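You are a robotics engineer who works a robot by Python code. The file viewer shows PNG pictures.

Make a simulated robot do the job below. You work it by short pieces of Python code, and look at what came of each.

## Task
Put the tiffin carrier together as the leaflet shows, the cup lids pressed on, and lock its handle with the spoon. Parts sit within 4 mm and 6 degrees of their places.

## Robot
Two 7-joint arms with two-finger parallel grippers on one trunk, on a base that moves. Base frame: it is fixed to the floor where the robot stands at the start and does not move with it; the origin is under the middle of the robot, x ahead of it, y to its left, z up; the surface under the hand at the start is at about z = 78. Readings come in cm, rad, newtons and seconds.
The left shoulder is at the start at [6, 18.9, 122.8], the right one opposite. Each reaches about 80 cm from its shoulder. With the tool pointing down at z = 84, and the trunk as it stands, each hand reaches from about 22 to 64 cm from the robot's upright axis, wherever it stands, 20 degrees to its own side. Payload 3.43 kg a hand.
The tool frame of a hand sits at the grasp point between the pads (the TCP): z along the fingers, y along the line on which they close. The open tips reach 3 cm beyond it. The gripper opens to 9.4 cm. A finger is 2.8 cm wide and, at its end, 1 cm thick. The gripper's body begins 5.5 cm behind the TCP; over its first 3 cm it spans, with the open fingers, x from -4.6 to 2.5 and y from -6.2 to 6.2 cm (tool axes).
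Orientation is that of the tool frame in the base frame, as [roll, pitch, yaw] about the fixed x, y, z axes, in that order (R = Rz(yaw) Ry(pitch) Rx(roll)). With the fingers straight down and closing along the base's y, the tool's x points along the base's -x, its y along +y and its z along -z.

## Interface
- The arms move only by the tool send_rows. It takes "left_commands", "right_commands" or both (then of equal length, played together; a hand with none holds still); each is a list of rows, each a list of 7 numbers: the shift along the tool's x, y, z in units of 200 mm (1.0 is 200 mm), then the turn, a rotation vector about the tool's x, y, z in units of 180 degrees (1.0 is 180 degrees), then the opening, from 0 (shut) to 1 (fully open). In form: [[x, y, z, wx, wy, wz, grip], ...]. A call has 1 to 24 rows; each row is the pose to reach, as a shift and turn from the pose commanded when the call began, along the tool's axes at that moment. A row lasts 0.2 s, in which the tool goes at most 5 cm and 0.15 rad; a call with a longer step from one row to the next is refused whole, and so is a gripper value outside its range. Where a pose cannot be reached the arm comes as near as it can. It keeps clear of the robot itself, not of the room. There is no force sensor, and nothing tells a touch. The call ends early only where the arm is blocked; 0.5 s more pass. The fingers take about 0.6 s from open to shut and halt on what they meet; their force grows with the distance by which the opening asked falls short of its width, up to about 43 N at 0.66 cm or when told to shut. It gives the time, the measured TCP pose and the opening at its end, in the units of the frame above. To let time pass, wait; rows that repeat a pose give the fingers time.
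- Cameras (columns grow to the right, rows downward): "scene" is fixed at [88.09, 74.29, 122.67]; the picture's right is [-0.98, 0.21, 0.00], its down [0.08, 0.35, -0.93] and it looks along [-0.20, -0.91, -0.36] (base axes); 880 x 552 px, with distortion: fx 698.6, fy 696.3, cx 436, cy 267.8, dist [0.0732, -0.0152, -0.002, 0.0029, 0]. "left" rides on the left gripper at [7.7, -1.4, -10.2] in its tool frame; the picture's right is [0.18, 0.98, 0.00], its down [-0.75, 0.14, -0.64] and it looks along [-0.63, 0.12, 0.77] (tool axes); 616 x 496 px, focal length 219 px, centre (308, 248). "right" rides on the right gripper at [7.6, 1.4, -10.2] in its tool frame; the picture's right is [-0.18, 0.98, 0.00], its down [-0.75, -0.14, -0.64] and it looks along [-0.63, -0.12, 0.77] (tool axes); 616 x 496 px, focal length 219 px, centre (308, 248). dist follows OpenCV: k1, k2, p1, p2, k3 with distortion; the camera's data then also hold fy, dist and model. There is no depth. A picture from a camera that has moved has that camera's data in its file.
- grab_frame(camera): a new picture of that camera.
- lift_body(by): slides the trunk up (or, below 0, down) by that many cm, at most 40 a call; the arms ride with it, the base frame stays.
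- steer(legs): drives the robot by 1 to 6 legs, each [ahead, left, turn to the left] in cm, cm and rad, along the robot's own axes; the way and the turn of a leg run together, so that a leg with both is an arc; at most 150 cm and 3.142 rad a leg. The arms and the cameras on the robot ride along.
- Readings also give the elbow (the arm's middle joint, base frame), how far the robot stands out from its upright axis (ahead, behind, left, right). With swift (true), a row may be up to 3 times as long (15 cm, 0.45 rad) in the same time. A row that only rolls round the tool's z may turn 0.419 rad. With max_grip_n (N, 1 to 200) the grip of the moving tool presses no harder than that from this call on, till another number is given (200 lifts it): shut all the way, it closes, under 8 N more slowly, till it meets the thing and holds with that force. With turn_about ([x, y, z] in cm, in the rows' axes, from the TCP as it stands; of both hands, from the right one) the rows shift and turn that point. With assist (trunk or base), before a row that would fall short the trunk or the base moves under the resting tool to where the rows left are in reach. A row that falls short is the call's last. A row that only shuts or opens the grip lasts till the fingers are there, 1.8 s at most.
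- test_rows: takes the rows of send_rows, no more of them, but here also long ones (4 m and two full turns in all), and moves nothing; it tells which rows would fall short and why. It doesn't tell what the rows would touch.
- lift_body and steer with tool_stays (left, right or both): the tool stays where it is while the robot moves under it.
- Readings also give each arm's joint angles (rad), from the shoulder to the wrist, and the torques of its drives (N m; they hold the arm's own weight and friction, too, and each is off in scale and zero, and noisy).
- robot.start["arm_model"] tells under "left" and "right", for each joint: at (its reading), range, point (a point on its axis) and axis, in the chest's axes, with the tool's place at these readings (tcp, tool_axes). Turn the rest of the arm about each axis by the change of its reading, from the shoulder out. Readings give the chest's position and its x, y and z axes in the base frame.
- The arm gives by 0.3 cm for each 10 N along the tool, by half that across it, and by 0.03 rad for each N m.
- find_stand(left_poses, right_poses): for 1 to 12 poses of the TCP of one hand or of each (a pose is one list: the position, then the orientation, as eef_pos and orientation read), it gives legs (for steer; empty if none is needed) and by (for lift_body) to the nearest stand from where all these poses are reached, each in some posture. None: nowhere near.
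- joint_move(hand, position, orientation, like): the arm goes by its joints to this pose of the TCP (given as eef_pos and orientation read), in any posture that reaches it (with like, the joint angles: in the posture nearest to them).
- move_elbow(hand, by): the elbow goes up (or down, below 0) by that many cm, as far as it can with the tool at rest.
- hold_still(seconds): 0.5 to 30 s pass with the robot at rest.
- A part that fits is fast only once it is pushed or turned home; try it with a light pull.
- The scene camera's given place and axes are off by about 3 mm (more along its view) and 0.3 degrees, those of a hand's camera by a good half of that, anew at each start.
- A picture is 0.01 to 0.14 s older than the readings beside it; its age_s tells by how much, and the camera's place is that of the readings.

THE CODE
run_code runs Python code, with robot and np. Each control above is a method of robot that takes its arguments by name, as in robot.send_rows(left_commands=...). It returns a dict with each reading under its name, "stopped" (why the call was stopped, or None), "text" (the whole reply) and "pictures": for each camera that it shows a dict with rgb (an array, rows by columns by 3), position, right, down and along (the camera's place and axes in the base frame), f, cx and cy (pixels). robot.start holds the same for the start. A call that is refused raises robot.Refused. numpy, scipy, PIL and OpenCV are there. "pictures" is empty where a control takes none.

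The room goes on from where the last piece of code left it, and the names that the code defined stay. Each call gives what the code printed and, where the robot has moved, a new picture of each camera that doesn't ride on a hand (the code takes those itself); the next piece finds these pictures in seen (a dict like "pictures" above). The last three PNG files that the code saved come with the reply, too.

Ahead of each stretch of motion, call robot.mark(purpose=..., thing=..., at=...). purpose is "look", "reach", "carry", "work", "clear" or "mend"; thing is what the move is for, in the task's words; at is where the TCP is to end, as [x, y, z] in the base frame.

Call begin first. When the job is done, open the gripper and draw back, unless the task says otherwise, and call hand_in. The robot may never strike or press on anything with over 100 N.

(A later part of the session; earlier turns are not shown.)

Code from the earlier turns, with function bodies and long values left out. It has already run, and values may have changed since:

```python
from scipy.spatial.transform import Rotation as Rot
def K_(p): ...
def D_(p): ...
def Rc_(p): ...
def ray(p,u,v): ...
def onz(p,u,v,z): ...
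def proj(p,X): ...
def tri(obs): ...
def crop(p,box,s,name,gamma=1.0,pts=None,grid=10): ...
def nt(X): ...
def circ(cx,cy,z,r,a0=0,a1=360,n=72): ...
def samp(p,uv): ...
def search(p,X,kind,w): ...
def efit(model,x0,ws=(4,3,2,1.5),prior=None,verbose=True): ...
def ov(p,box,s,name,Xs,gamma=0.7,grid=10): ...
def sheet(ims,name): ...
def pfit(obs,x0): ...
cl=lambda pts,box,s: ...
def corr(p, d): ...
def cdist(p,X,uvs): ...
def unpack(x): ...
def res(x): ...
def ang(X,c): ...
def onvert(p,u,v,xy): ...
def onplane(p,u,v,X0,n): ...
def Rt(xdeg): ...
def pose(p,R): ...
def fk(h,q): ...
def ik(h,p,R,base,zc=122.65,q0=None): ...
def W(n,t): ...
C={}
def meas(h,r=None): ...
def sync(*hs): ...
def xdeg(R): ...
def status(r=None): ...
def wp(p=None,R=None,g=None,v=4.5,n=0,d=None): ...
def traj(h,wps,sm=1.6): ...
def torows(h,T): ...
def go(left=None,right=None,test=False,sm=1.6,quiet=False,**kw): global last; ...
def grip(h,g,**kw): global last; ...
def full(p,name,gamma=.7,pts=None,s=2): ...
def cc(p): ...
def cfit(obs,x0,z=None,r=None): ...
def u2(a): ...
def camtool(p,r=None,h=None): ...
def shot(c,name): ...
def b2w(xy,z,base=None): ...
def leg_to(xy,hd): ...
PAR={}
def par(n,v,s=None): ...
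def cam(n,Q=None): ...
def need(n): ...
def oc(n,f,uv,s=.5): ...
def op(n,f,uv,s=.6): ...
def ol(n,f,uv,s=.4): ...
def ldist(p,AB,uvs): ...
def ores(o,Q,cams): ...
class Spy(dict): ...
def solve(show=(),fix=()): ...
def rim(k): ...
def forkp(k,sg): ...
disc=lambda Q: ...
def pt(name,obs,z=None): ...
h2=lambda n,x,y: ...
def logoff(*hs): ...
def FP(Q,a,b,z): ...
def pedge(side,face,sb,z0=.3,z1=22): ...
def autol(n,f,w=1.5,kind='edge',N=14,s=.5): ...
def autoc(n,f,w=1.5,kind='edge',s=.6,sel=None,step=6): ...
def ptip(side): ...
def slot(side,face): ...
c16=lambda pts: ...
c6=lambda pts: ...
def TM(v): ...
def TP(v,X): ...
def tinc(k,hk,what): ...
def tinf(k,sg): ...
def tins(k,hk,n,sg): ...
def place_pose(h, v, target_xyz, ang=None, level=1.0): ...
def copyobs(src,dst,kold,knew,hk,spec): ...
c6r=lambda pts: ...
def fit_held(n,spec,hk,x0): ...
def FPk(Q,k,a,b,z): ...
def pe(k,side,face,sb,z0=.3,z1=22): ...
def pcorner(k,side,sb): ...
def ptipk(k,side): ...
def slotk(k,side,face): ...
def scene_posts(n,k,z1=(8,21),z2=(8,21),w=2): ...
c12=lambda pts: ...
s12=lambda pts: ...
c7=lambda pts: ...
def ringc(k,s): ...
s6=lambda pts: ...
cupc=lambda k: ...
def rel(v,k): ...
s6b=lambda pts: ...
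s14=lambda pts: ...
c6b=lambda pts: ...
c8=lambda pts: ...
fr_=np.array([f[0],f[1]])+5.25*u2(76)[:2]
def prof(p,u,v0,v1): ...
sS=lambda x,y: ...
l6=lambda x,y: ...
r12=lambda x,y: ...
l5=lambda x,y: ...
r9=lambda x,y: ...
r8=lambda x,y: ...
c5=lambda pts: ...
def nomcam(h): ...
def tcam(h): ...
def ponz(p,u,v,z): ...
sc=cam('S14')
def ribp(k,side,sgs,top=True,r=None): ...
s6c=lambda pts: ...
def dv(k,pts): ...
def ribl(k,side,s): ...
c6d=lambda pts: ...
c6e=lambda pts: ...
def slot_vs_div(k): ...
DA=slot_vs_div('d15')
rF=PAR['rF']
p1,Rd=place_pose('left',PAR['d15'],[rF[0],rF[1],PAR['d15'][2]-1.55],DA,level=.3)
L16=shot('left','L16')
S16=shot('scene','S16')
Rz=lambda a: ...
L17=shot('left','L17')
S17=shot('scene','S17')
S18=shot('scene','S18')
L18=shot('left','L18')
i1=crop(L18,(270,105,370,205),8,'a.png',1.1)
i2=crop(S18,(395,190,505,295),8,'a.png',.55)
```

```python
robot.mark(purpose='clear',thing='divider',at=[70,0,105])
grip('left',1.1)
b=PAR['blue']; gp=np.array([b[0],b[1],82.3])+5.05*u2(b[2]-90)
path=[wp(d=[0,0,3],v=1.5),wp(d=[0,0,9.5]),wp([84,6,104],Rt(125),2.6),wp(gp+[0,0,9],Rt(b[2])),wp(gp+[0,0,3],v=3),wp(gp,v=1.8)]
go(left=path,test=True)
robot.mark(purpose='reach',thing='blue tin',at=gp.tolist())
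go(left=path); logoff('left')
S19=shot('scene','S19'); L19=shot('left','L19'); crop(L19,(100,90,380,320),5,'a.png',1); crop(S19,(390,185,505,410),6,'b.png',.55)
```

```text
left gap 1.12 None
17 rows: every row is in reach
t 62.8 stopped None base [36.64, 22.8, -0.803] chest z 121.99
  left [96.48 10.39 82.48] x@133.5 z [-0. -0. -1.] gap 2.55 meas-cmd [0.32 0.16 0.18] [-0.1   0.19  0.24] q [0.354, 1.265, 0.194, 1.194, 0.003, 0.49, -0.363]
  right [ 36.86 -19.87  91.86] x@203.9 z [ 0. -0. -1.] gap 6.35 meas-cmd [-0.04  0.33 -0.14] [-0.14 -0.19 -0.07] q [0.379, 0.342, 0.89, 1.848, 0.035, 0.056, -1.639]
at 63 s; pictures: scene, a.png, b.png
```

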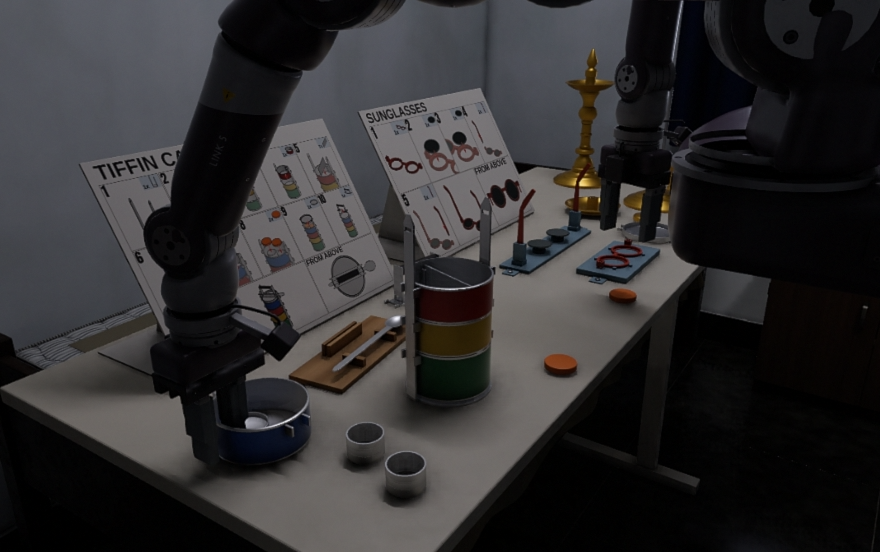

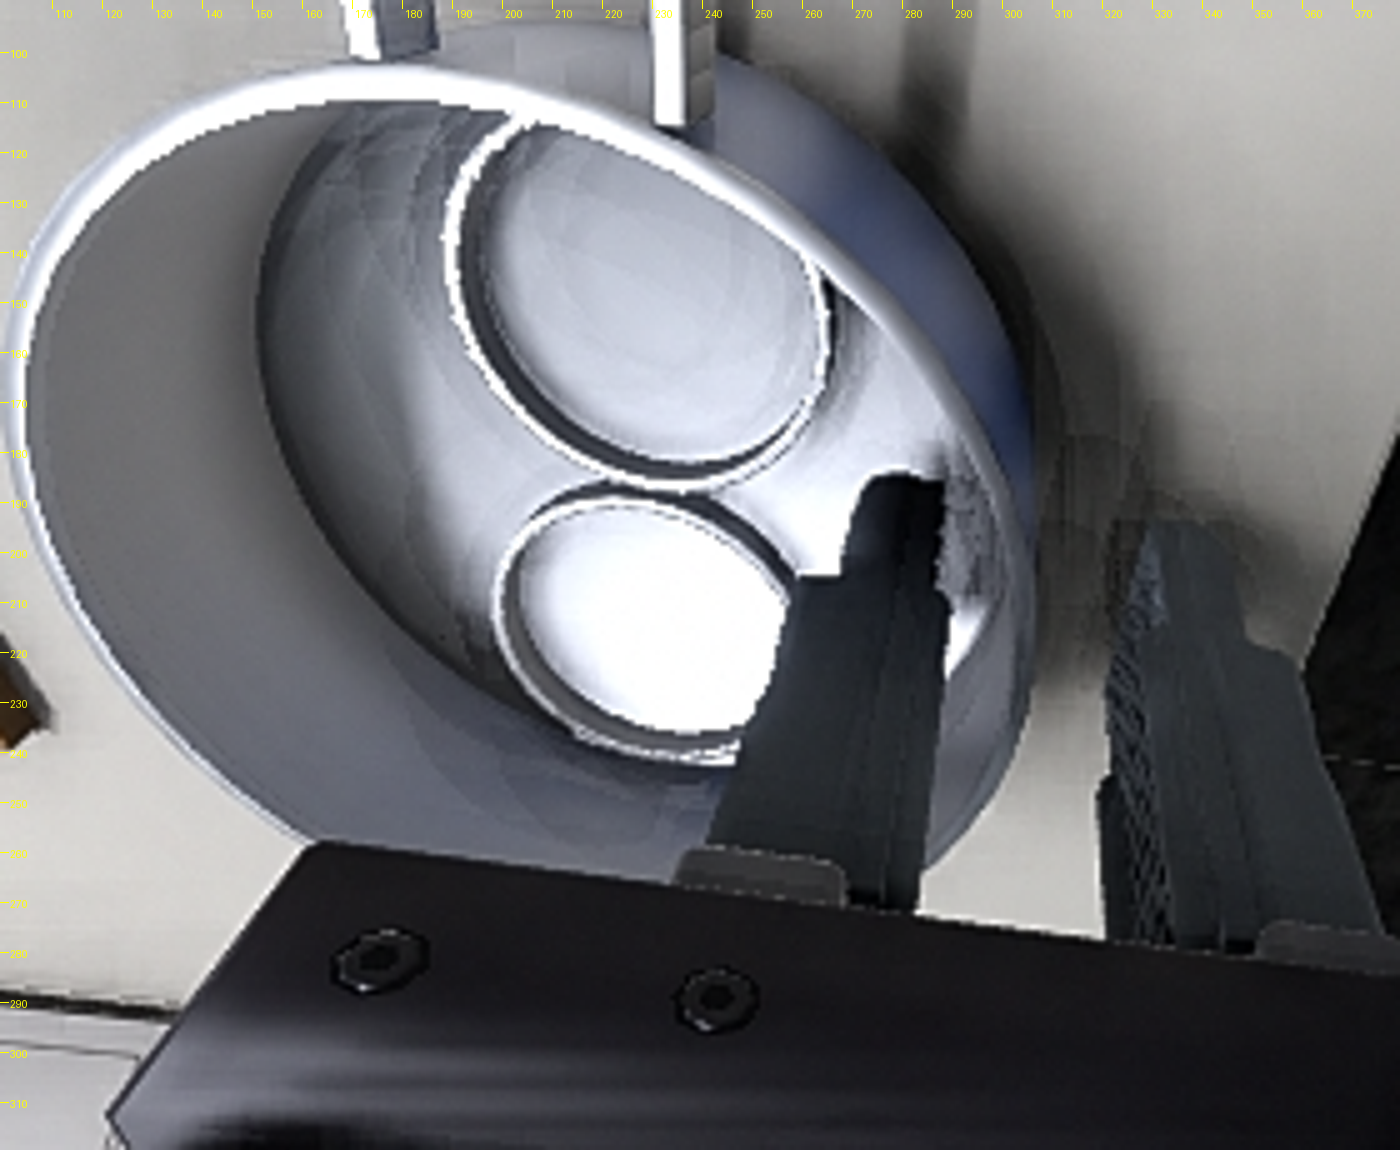

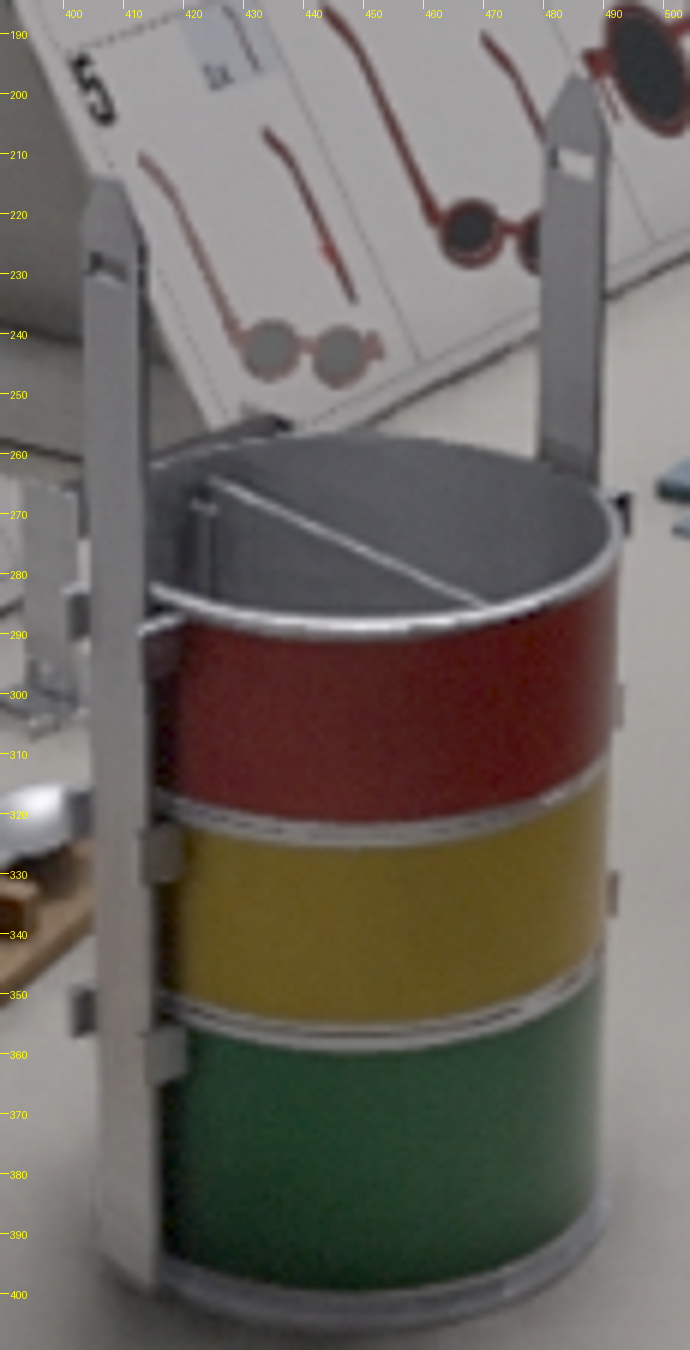

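```python
grip('left',0)
f=PAR['F2']; hv=np.array([f[0],f[1],106.8])+5.05*u2(f[2]+90)
path=[wp(d=[0,0,2],v=2),wp([93,11,96],Rt(150)),wp([84,11,108],Rt(180)),wp(hv+[0,0,1.5],Rt(f[2]+180)),wp(hv,v=1.5)]
go(left=path,test=True)
robot.mark(purpose='carry',thing='blue tin',at=[float(hv[0]),float(hv[1]),97.3])
go(left=path); logoff('left')
L20=shot('left','L20'); S20=shot('scene','S20'); crop(L20,(90,50,340,290),6,'a.png',1); crop(S20,(380,120,540,280),8,'b.png',.6)
```

```text
left gap 0.56 None
14 rows: every row is in reach
t 67.2 stopped None base [36.64, 22.8, -0.803] chest z 122.8
  left [ 67.95   4.62 106.58] x@204.3 z [ 0.    0.01 -1.  ] gap 0.56 meas-cmd [ 0.   -0.04 -0.22] [ 0.31 -0.05 -0.05] q [-0.276, 0.216, 0.335, 2.133, -0.009, 0.459, 1.515]
  right [ 36.81 -19.92  91.84] x@203.9 z [ 0. -0. -1.] gap 6.35 meas-cmd [-0.09  0.28 -0.16] [-0.14 -0.19 -0.07] q [0.379, 0.36, 0.897, 1.833, 0.04, 0.047, -1.642]
at 67 s; pictures: scene, a.png, b.png
```

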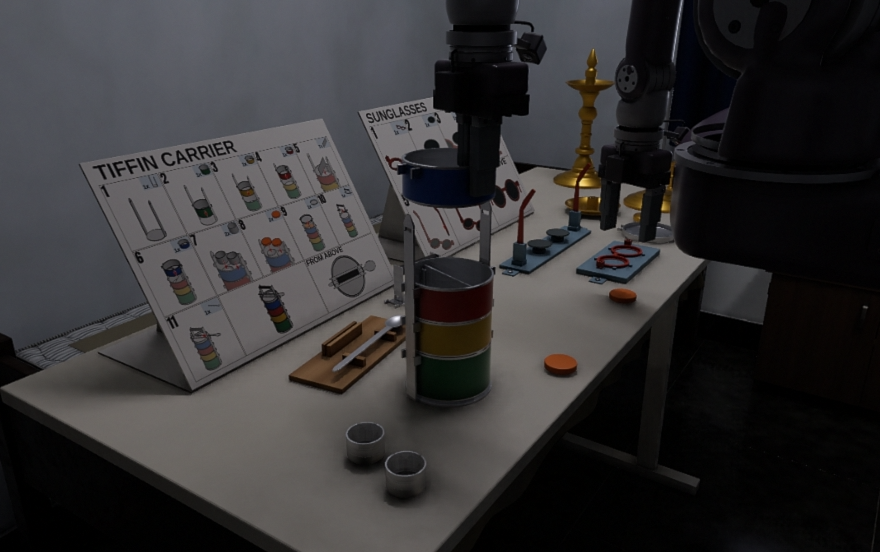

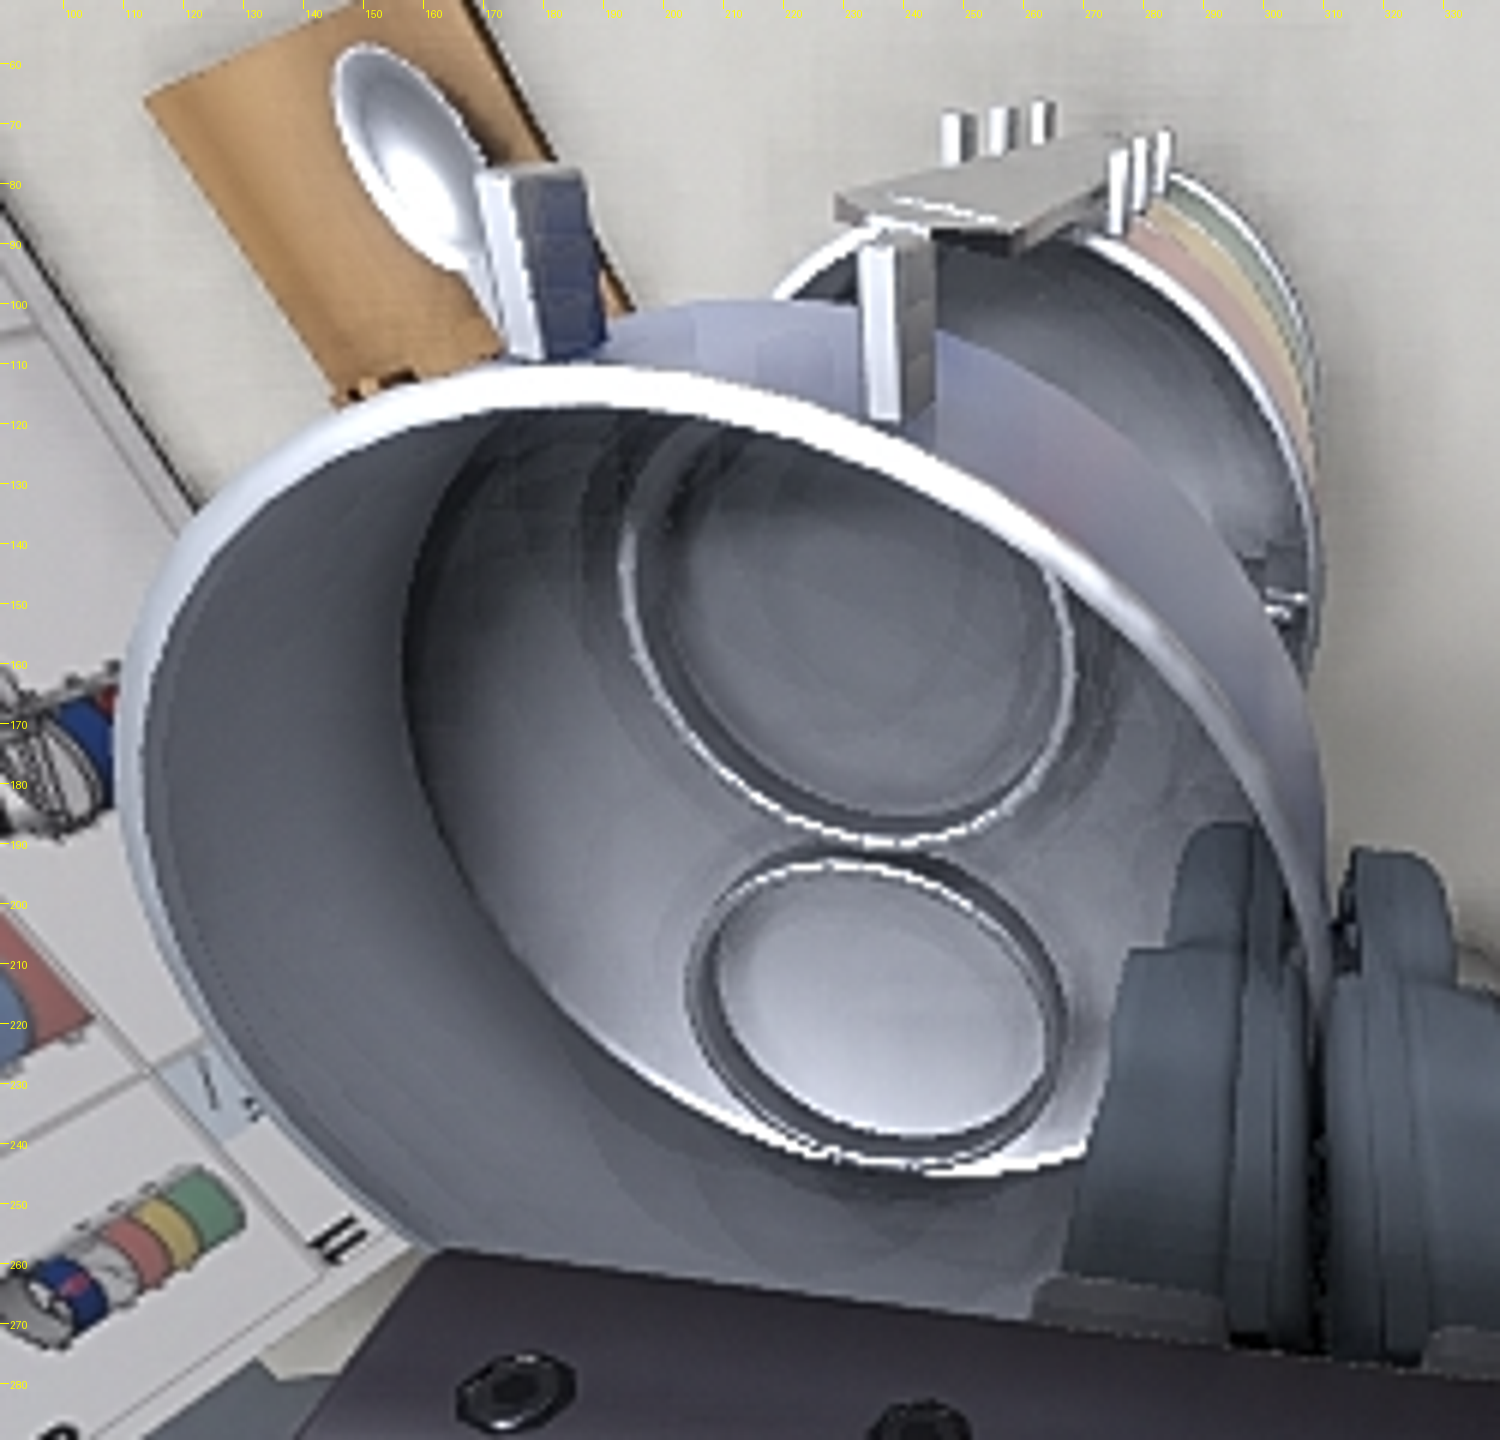

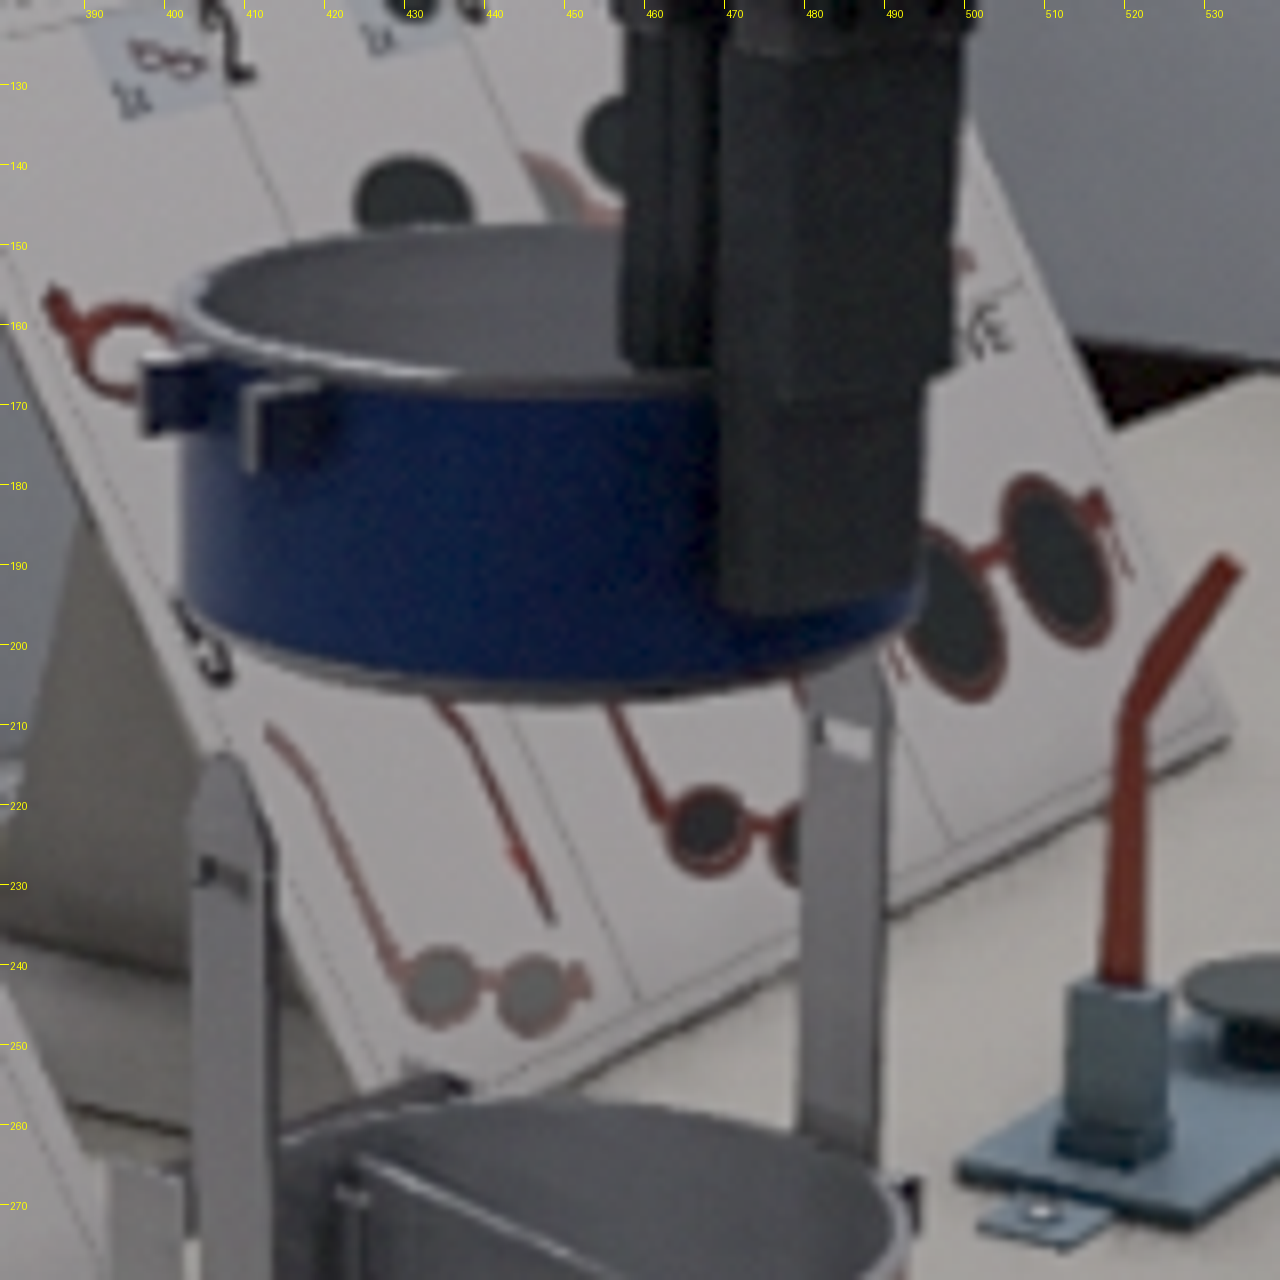

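```python
c6f=lambda pts:cl(pts,(90,50),6)
bspec=[('c','rim',c6f([(1310,940),(1240,765),(1140,630),(1000,510),(850,432),(700,392),(560,386),(420,402),(290,460),(190,560),(136,690),(135,830),(190,1000),(290,1145),(400,1232)]),.7),('c','bot',c6f([(620,320),(740,298),(860,304),(980,345),(1100,410),(1200,512),(1270,620),(1315,730)]),.6),('c','floor',c6f([(470,432),(415,560),(403,680),(440,840),(530,975),(650,1080)]),1),('p',[(1,1),(1,-1)],c6f([(493,172),(878,243)]),.7)]
par('b20',[70,0,106.5,0,0,205]); copyobs(0,'L20',0,'b20','h',bspec)
def ringh(k,s): return lambda Q:TP(Q[k],circ(s*Q['ring'][0],0,Q['ring'][2]-Q['h'][0],Q['ring'][1],n=240))
oc('L20',ringh('b20',1),c6f([(628,540),(640,650),(700,755),(800,825),(900,843),(990,815),(1055,740),(1068,650)]),.6)
oc('L20',ringh('b20',-1),c6f([(735,892),(830,863),(940,890),(1030,975),(1060,1060),(1010,1140),(920,1163),(820,1150),(735,1095),(690,990)]),.8)
c8=lambda pts:cl(pts,(380,120),8)
oc('S20',tinc('b20','h','rim'),c8([(187,305),(240,338),(340,365),(440,378),(600,385),(700,380),(240,262),(350,235),(500,223),(610,223)]))
oc('S20',tinc('b20','h','bot'),c8([(215,622),(300,656),(420,678),(560,686),(700,679),(810,658),(880,632)]))
ol('S20',tins('b20','h','S20',-1),c8([(180,470),(183,570)]));ol('S20',tins('b20','h','S20',1),c8([(922,590)]))
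op('S20',tinf('b20',[(-1,1),(-1,-1)]),c8([(146,362),(249,393)]),.7)
oc('L20',tinc('rF','h','rim'),c6f([(790,285),(840,248),(1100,243),(1180,295),(1250,380),(1298,480),(1317,580)]),.6)
op('L20',tinf('rF',[(1,1),(1,-1)]),c6f([(952,112),(1118,150)]),.7)
op('L20',pcorner('F2',-1,-1),c6f([(836,196),(836,220)]),.7); ol('L20',pe('F2',-1,0,1),c6f([(1020,252),(1085,212)]),.7);ol('L20',pe('F2',-1,1,-1),c6f([(900,178),(1000,157)]),.7)
solve(show=['dscene','dleft','F2','rF','b20','ring']); print(rel(PAR['rF'],'F2'));print(rel(PAR['b20'],'F2'))
```

```text
dscene [ 0.01 -0.14 -0.43  0.1  -0.18 -0.08] +- [0.1  0.13 0.14 0.04 0.06 0.04]
dleft [ 0.2   0.28  0.12 -0.11  0.01 -0.05] +- [0.05 0.09 0.1  0.07 0.07 0.08]
F2 [70.03  0.   24.35] +- [0.04 0.05 0.17]
rF [ 69.89   0.01  92.93  -0.22   0.01 204.49] +- [0.05 0.05 0.13 0.2  0.21 0.22]
b20 [ 70.01   0.09 106.63  -0.36  -0.8  205.67] +- [0.04 0.05 0.13 0.19 0.2  0.23]
ring [2.37 2.22 0.91] +- [0.02 0.01 0.05]
  bad 98 R8 c [ 2.2 -0.2 -1.1 -0.9 -0.5  0.9  1.1  0.2 -0.2  0.1  0.2  0.3  2.7]
  bad 123 R12 c [-3.3 -0.   0.7  0.4 -0.2  0.3  0.6  0.7]
  bad 219 L20 p [0.5 1.6 0.7 2.6]
along -0.12 across 0.06 z 92.93 tilt -0.2 0.0 ang 0.1
along 0.03 across 0.09 z 106.63 tilt -0.4 -0.8 ang 1.3
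at 67 s; pictures: none, as the robot has not moved
```

```python
f=PAR['F2']; rF=PAR['rF']
p1,Rb=place_pose('left',PAR['b20'],[f[0],f[1],106.2],f[2],level=.8); p2,_=place_pose('left',PAR['b20'],[.3*f[0]+.7*rF[0],.3*f[1]+.7*rF[1],97.1],f[2],level=.8)
print(p1-C['left'][0],p2)
go(left=[wp(p1,Rb,n=2),wp(d=[0,0,-1.8],v=.9),wp(p2+[0,0,1.4],v=1.4),wp(p2,v=.7)],sm=1.4); logoff('left')
L21=shot('left','L21'); S21=shot('scene','S21'); crop(L21,(90,50,340,290),5,'a.png',1); crop(S21,(385,190,515,415),6,'b.png',.6)
for v,row in zip(range(240,404),prof(S21,449,240,404)):
    if 250<v<258 or 284<v<294 or 319<v<328 or 353<v<362: print(v,row.round(0),onvert(sc,449,v,fr_)[2].round(2))
```

```text
[ 0.12 -0.05 -0.39] [67.98  4.62 97.31]
t 69.9 stopped None base [36.64, 22.8, -0.803] chest z 122.8
  left [68.06  4.5  97.35] x@202.8 z [-0.01  0.01 -1.  ] gap 0.56 meas-cmd [ 0.08 -0.12  0.04] [-0.01 -0.07 -0.21] q [-0.272, 0.449, 0.476, 2.035, 0.033, 0.19, 1.445]
  right [ 36.77 -20.09  91.86] x@203.9 z [ 0. -0. -1.] gap 6.35 meas-cmd [-0.13  0.11 -0.14] [-0.14 -0.19 -0.07] q [0.379, 0.36, 0.897, 1.833, 0.04, 0.047, -1.642]
251 [32. 33. 35.] 97.37
252 [33. 33. 35.] 97.26
253 [34. 35. 38.] 97.14
254 [19. 21. 28.] 97.03
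255 [ 4.  8. 20.] 96.91
256 [ 3.  8. 23.] 96.79
257 [ 3.  8. 23.] 96.68
285 [ 3.  5. 15.] 93.37
286 [13. 13. 20.] 93.24
287 [24. 24. 28.] 93.12
288 [14. 13. 15.] 93.0
289 [27. 25. 26.] 92.88
290 [44. 39. 39.] 92.76
291 [38. 28. 28.] 92.64
292 [23.  7.  7.] 92.52
293 [24.  4.  4.] 92.4
320 [28.  5.  4.] 89.08
321 [26.  6.  6.] 88.95
322 [35. 22. 21.] 88.83
323 [48. 41. 40.] 88.7
324 [45. 41. 39.] 88.58
325 [53. 48. 42.] 88.45
326 [38. 30. 17.] 88.32
327 [37. 27.  7.] 88.2
354 [38. 28.  7.] 84.75
355 [41. 32. 18.] 84.62
356 [47. 42. 35.] 84.49
357 [25. 22. 19.] 84.36
358 [49. 48. 46.] 84.23
359 [46. 46. 43.] 84.1
360 [16. 21. 16.] 83.97
361 [ 5. 14.  6.] 83.84
at 70 s; pictures: scene, a.png, b.png
```

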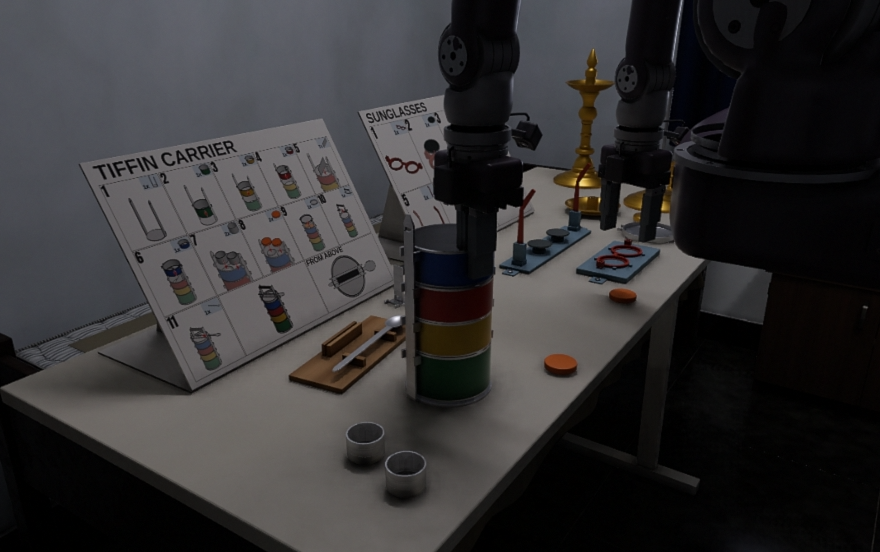

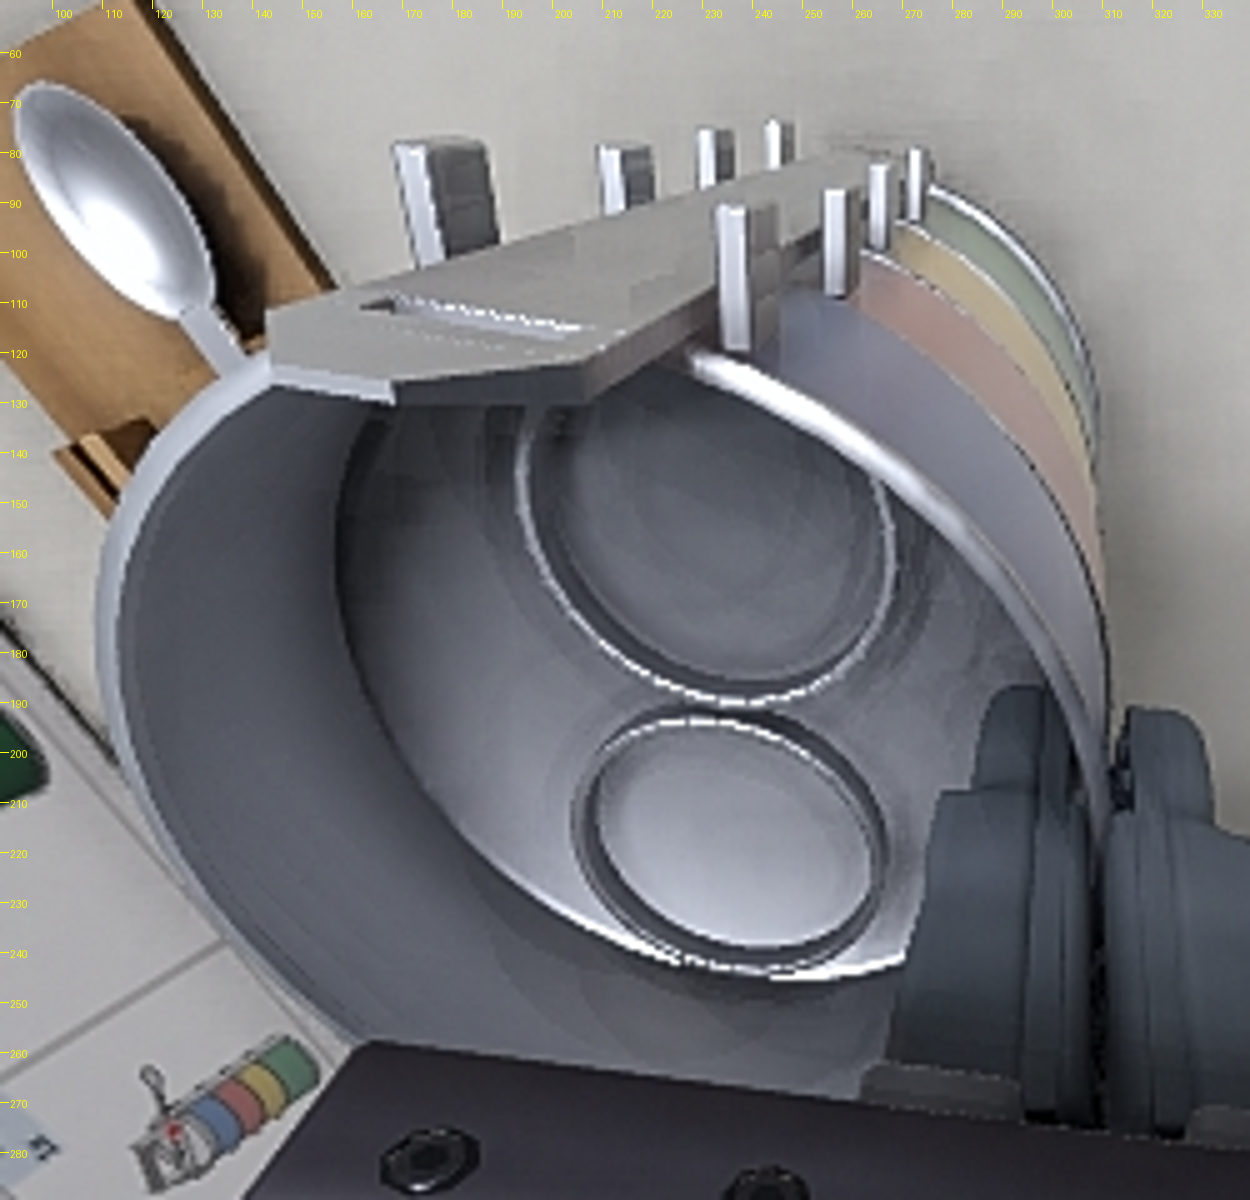

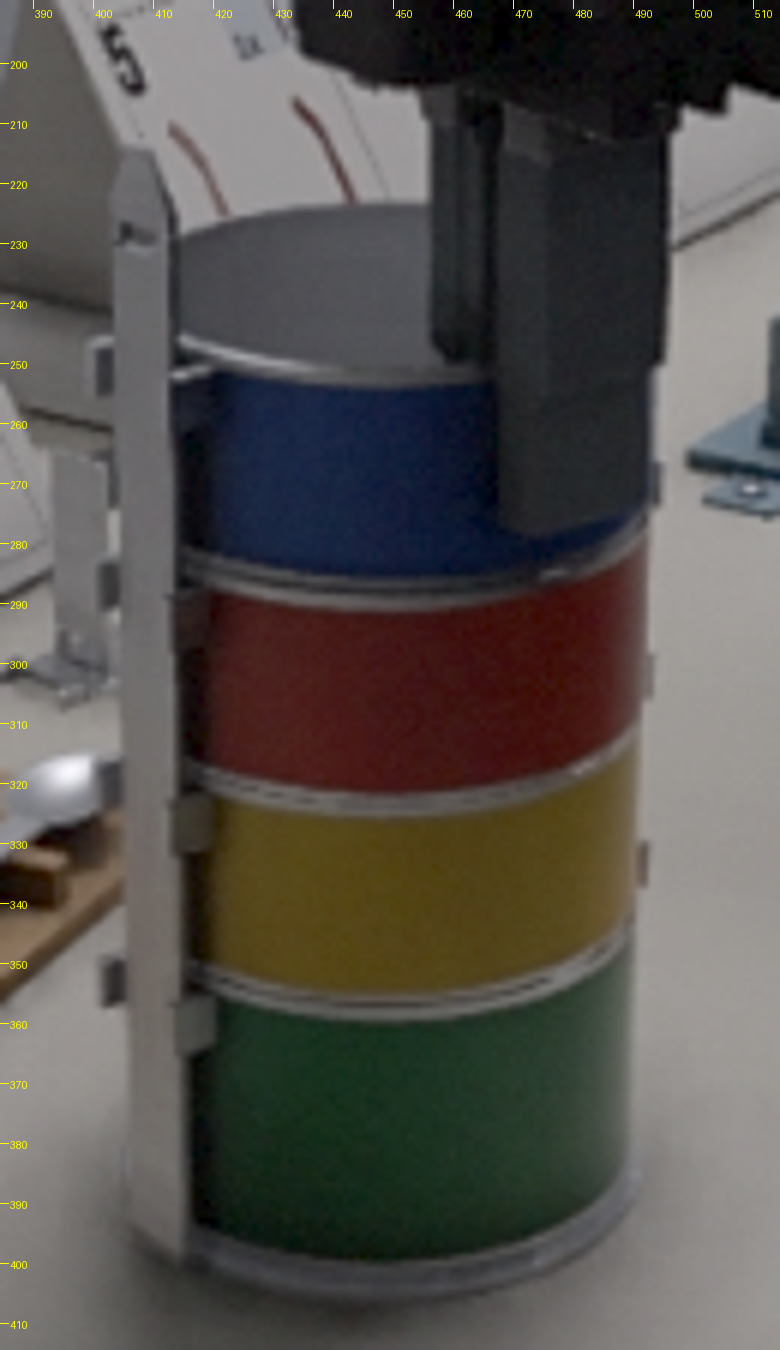

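```python
robot.mark(purpose='clear',thing='blue tin',at=[69,11,103])
go(left=[wp(d=[0,0,-.08],g=2.4,n=2)],sm=.2,quiet=True)
c1=PAR['cup1']; print(c1,PAR['cup2'],PAR['cup'],PAR['zt'])
gp=np.array([c1[0],c1[1],82.25])+0.8*u2(165)
path=[wp(d=[0,0,4.2],v=2),wp([70,11,103],Rt(192),3.5,v=3.5),wp(gp+[0,0,15],Rt(165),5.4),wp(gp+[0,0,3.5]),wp(gp,v=1.6)]
go(left=path,test=True)
robot.mark(purpose='reach',thing='cup',at=gp.tolist())
go(left=path); logoff('left')
L22=shot('left','L22'); S22=shot('scene','S22'); crop(L22,(220,110,400,290),7,'a.png',1); crop(S22,(385,190,515,415),6,'b.png',.6)
```

```text
[81.88 12.09] [78.65 18.06] [1.92 2.56] [77.83]
14 rows: every row is in reach
t 74.3 stopped None base [36.64, 22.81, -0.803] chest z 122.81
  left [80.99 12.21 82.14] x@165.0 z [-0.  0. -1.] gap 5.34 meas-cmd [-0.11 -0.09 -0.11] [ 0.21  0.   -0.05] q [0.202, 0.925, 0.593, 1.597, -0.098, 0.024, 0.436]
  right [ 36.79 -20.04  91.88] x@203.9 z [ 0. -0. -1.] gap 6.35 meas-cmd [-0.11  0.16 -0.12] [-0.14 -0.19 -0.07] q [0.379, 0.36, 0.897, 1.833, 0.042, 0.047, -1.644]
at 74 s; pictures: scene, a.png, b.png
```

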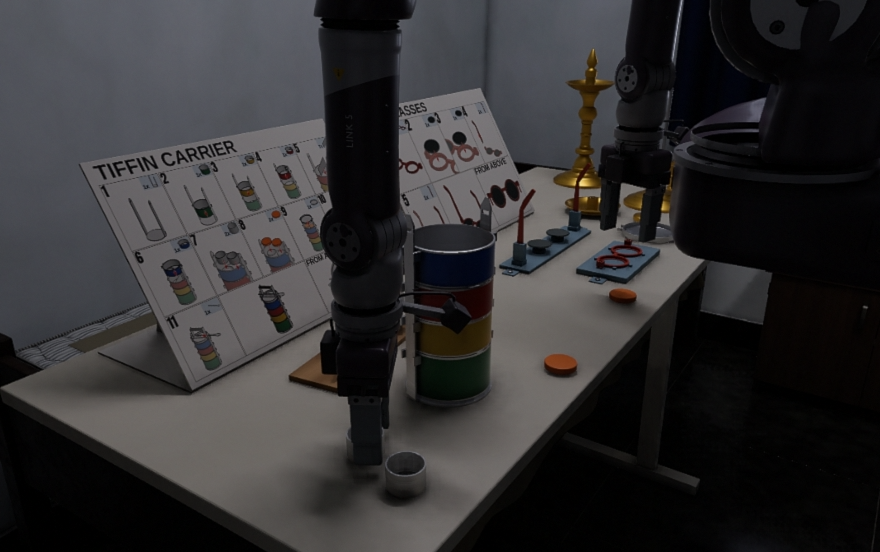

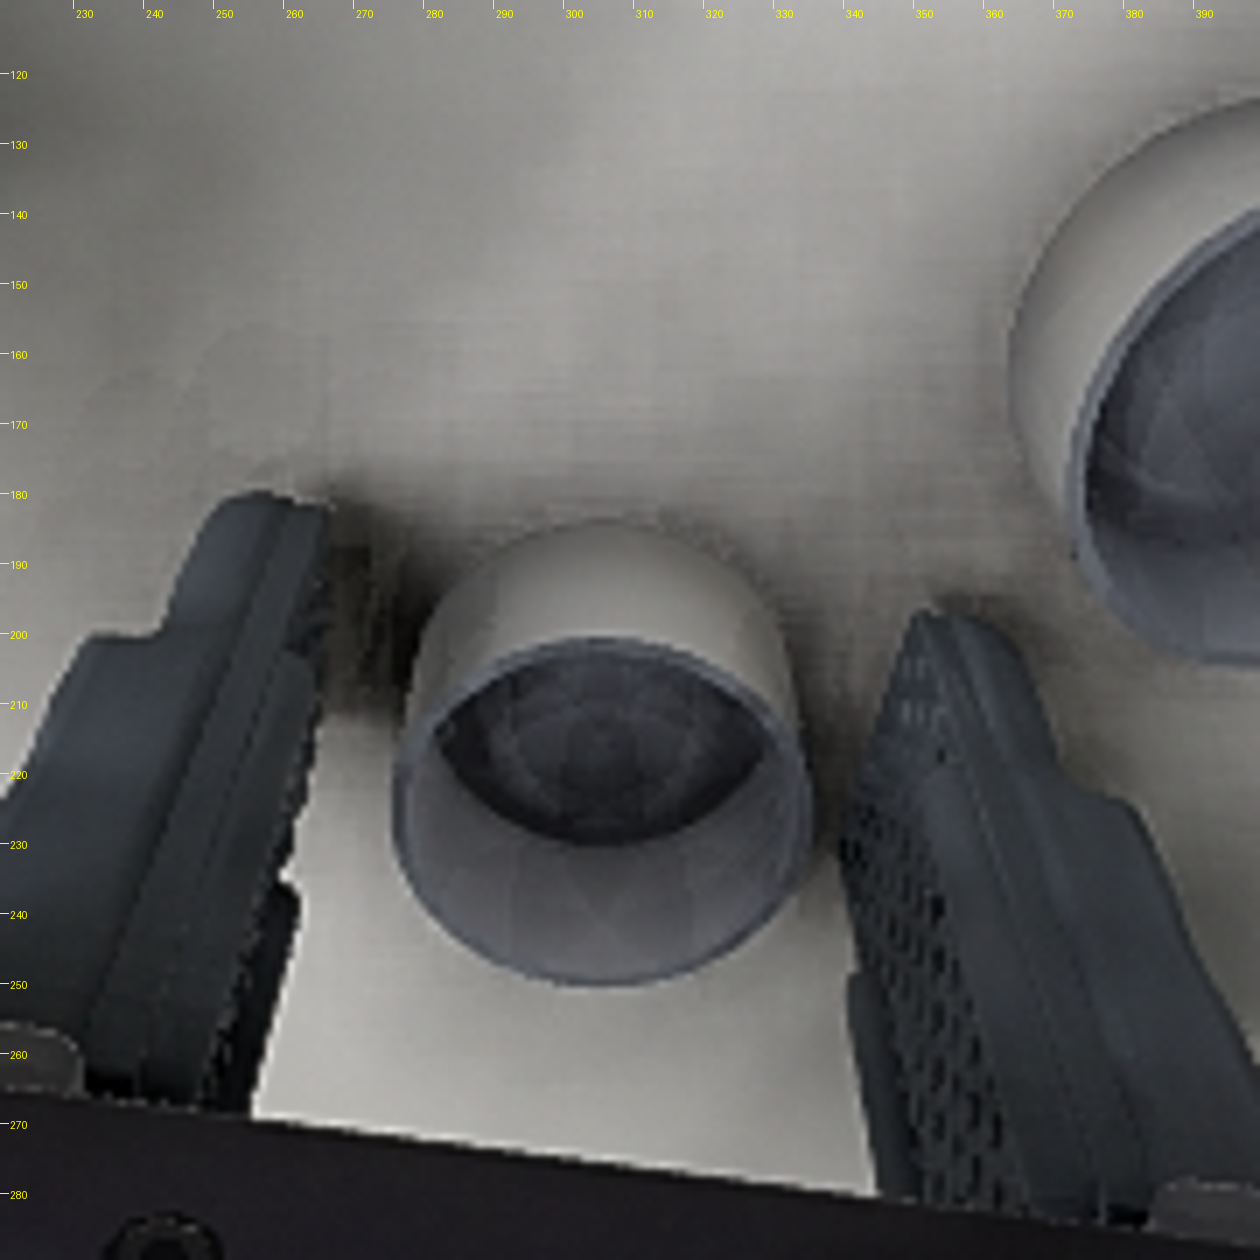

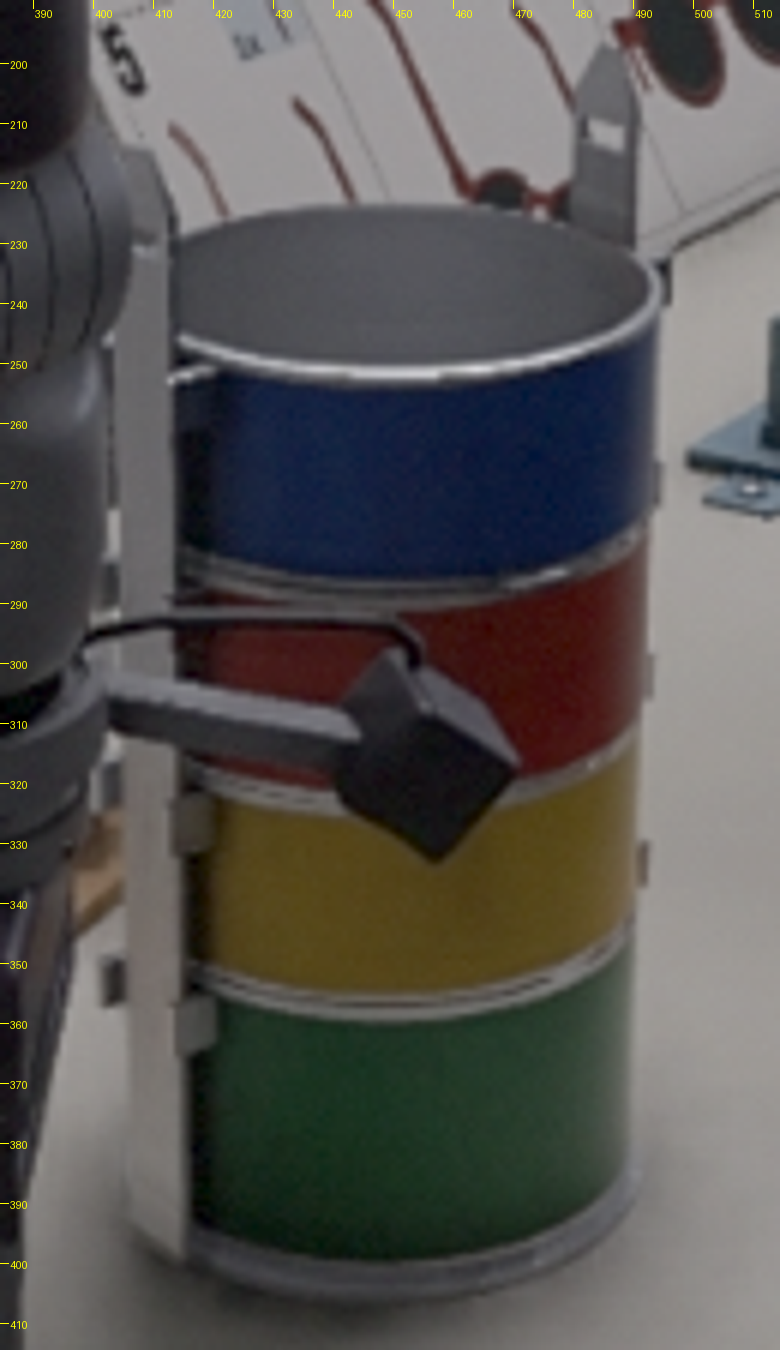

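```python
c7b=lambda pts:cl(pts,(220,110),7)
oc('L22',cupc('cup1'),c7b([(600,644),(700,668),(775,720),(806,800),(785,885),(710,955),(600,983),(490,955),(415,880),(400,795),(432,722),(510,665)]),.5)
oc('L22',lambda Q:circ(*Q['cup1'],Q['zt'][0],Q['cup'][0]+.08,n=240),c7b([(430,612),(500,545),(605,518),(700,548),(765,615)]),.7)
oc('L22',cupc('cup2'),c7b([(1250,215),(1150,305),(1090,420),(1078,520),(1110,605),(1200,655)]),.6)
s6d=lambda pts:cl(pts,(385,190),6)
par('bF',[69.95,0,97.3,0,0,204.3],[3,3,3,.3,.3,30])
oc('S22',tinc('bF','h','rim'),s6d([(185,342),(270,365),(400,374),(520,364),(610,335),(655,290),(640,256),(560,221),(480,209),(400,205),(290,212),(200,233)]),.5)
op('S22',tinf('bF',[(-1,-1),(1,-1)]),s6d([(170,381),(668,257)]),.8)
solve(show=['cup1','cup2','cup','bF']); print(rel(PAR['bF'],'F2'))
grip('left',0,max_grip_n=25)
L23=shot('left','L23'); crop(L23,(220,110,400,290),7,'a.png',1)
```

```text
cup1 [81.9  12.07] +- [0.05 0.06]
cup2 [78.67 18.08] +- [0.05 0.06]
cup [1.92 2.54] +- [0.01 0.04]
bF [ 69.81  -0.18  97.18  -0.05   0.3  204.36] +- [0.22 0.74 0.29 0.25 0.29 1.15]
  bad 98 R8 c [ 2.2 -0.2 -1.1 -0.9 -0.5  0.9  1.1  0.2 -0.2  0.1  0.3  0.3  2.7]
  bad 123 R12 c [-3.3 -0.   0.7  0.4 -0.2  0.3  0.6  0.7]
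  bad 219 L20 p [0.5 1.7 0.7 2.7]
along -0.29 across -0.08 z 97.18 tilt -0.0 0.3 ang 0.0
left gap 3.88 None
at 75 s; pictures: scene, a.png
```

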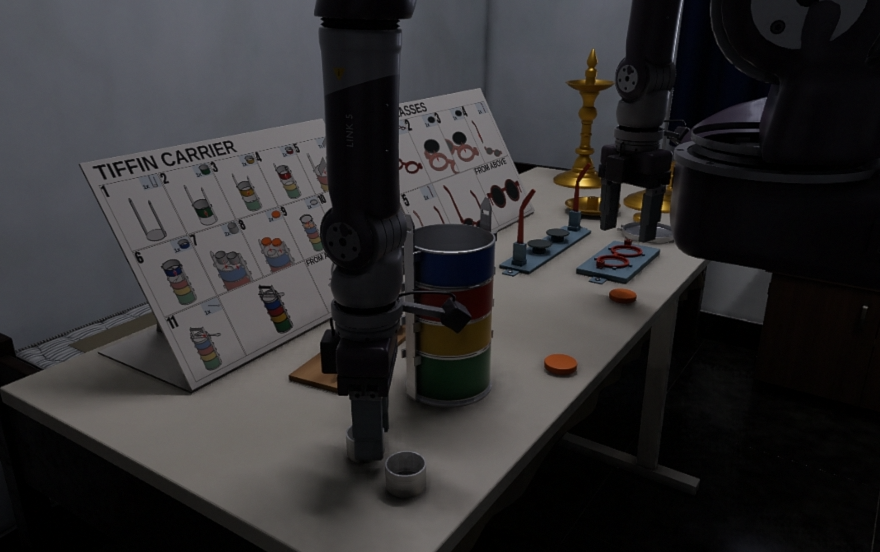

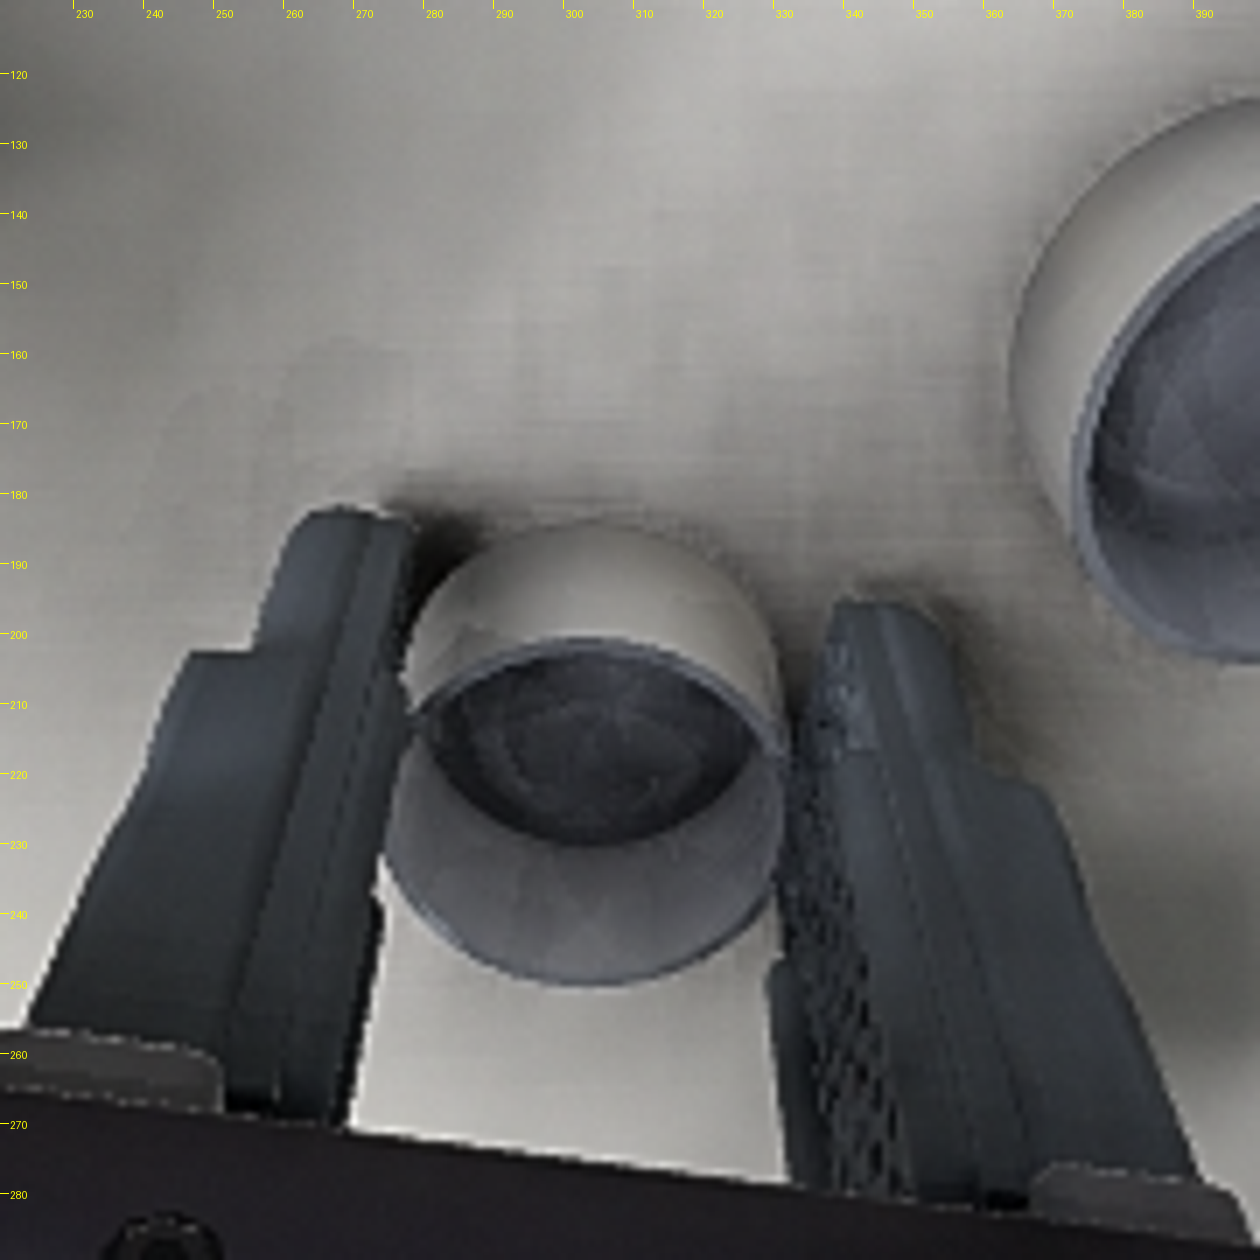

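```python
bc=np.array([69.9,0.0,0]); BA=24.4
hv=bc+(2.37-.8)*u2(BA)+[0,0,99.2]
path=[wp(d=[0,0,2],v=2),wp([78,12,96],Rt(178)),wp([70.5,7.5,104.3],Rt(198)),wp(hv+[0,0,4.8],Rt(BA+180),v=3.5),wp(hv,v=1.8)]
robot.mark(purpose='carry',thing='cup',at=[float(hv[0]),float(hv[1]),97.6])
go(left=path); logoff('left')
L24=shot('left','L24'); S24=shot('scene','S24'); crop(L24,(220,90,400,290),7,'a.png',.9); crop(S24,(385,180,515,280),9,'b.png',.6)
```

```text
t 78.1 stopped None base [36.64, 22.8, -0.803] chest z 123.04
  left [71.15  0.73 99.29] x@204.2 z [-0.  0. -1.] gap 3.88 meas-cmd [-0.18  0.08  0.09] [ 0.11  0.11 -0.19] q [-0.243, 0.469, 0.463, 1.85, 0.002, 0.36, 1.473]
  right [ 36.76 -20.08  91.86] x@203.9 z [ 0. -0. -1.] gap 6.35 meas-cmd [-0.14  0.12 -0.14] [-0.14 -0.19 -0.07] q [0.379, 0.351, 0.935, 1.801, 0.038, 0.051, -1.641]
at 78 s; pictures: scene, a.png, b.png
```

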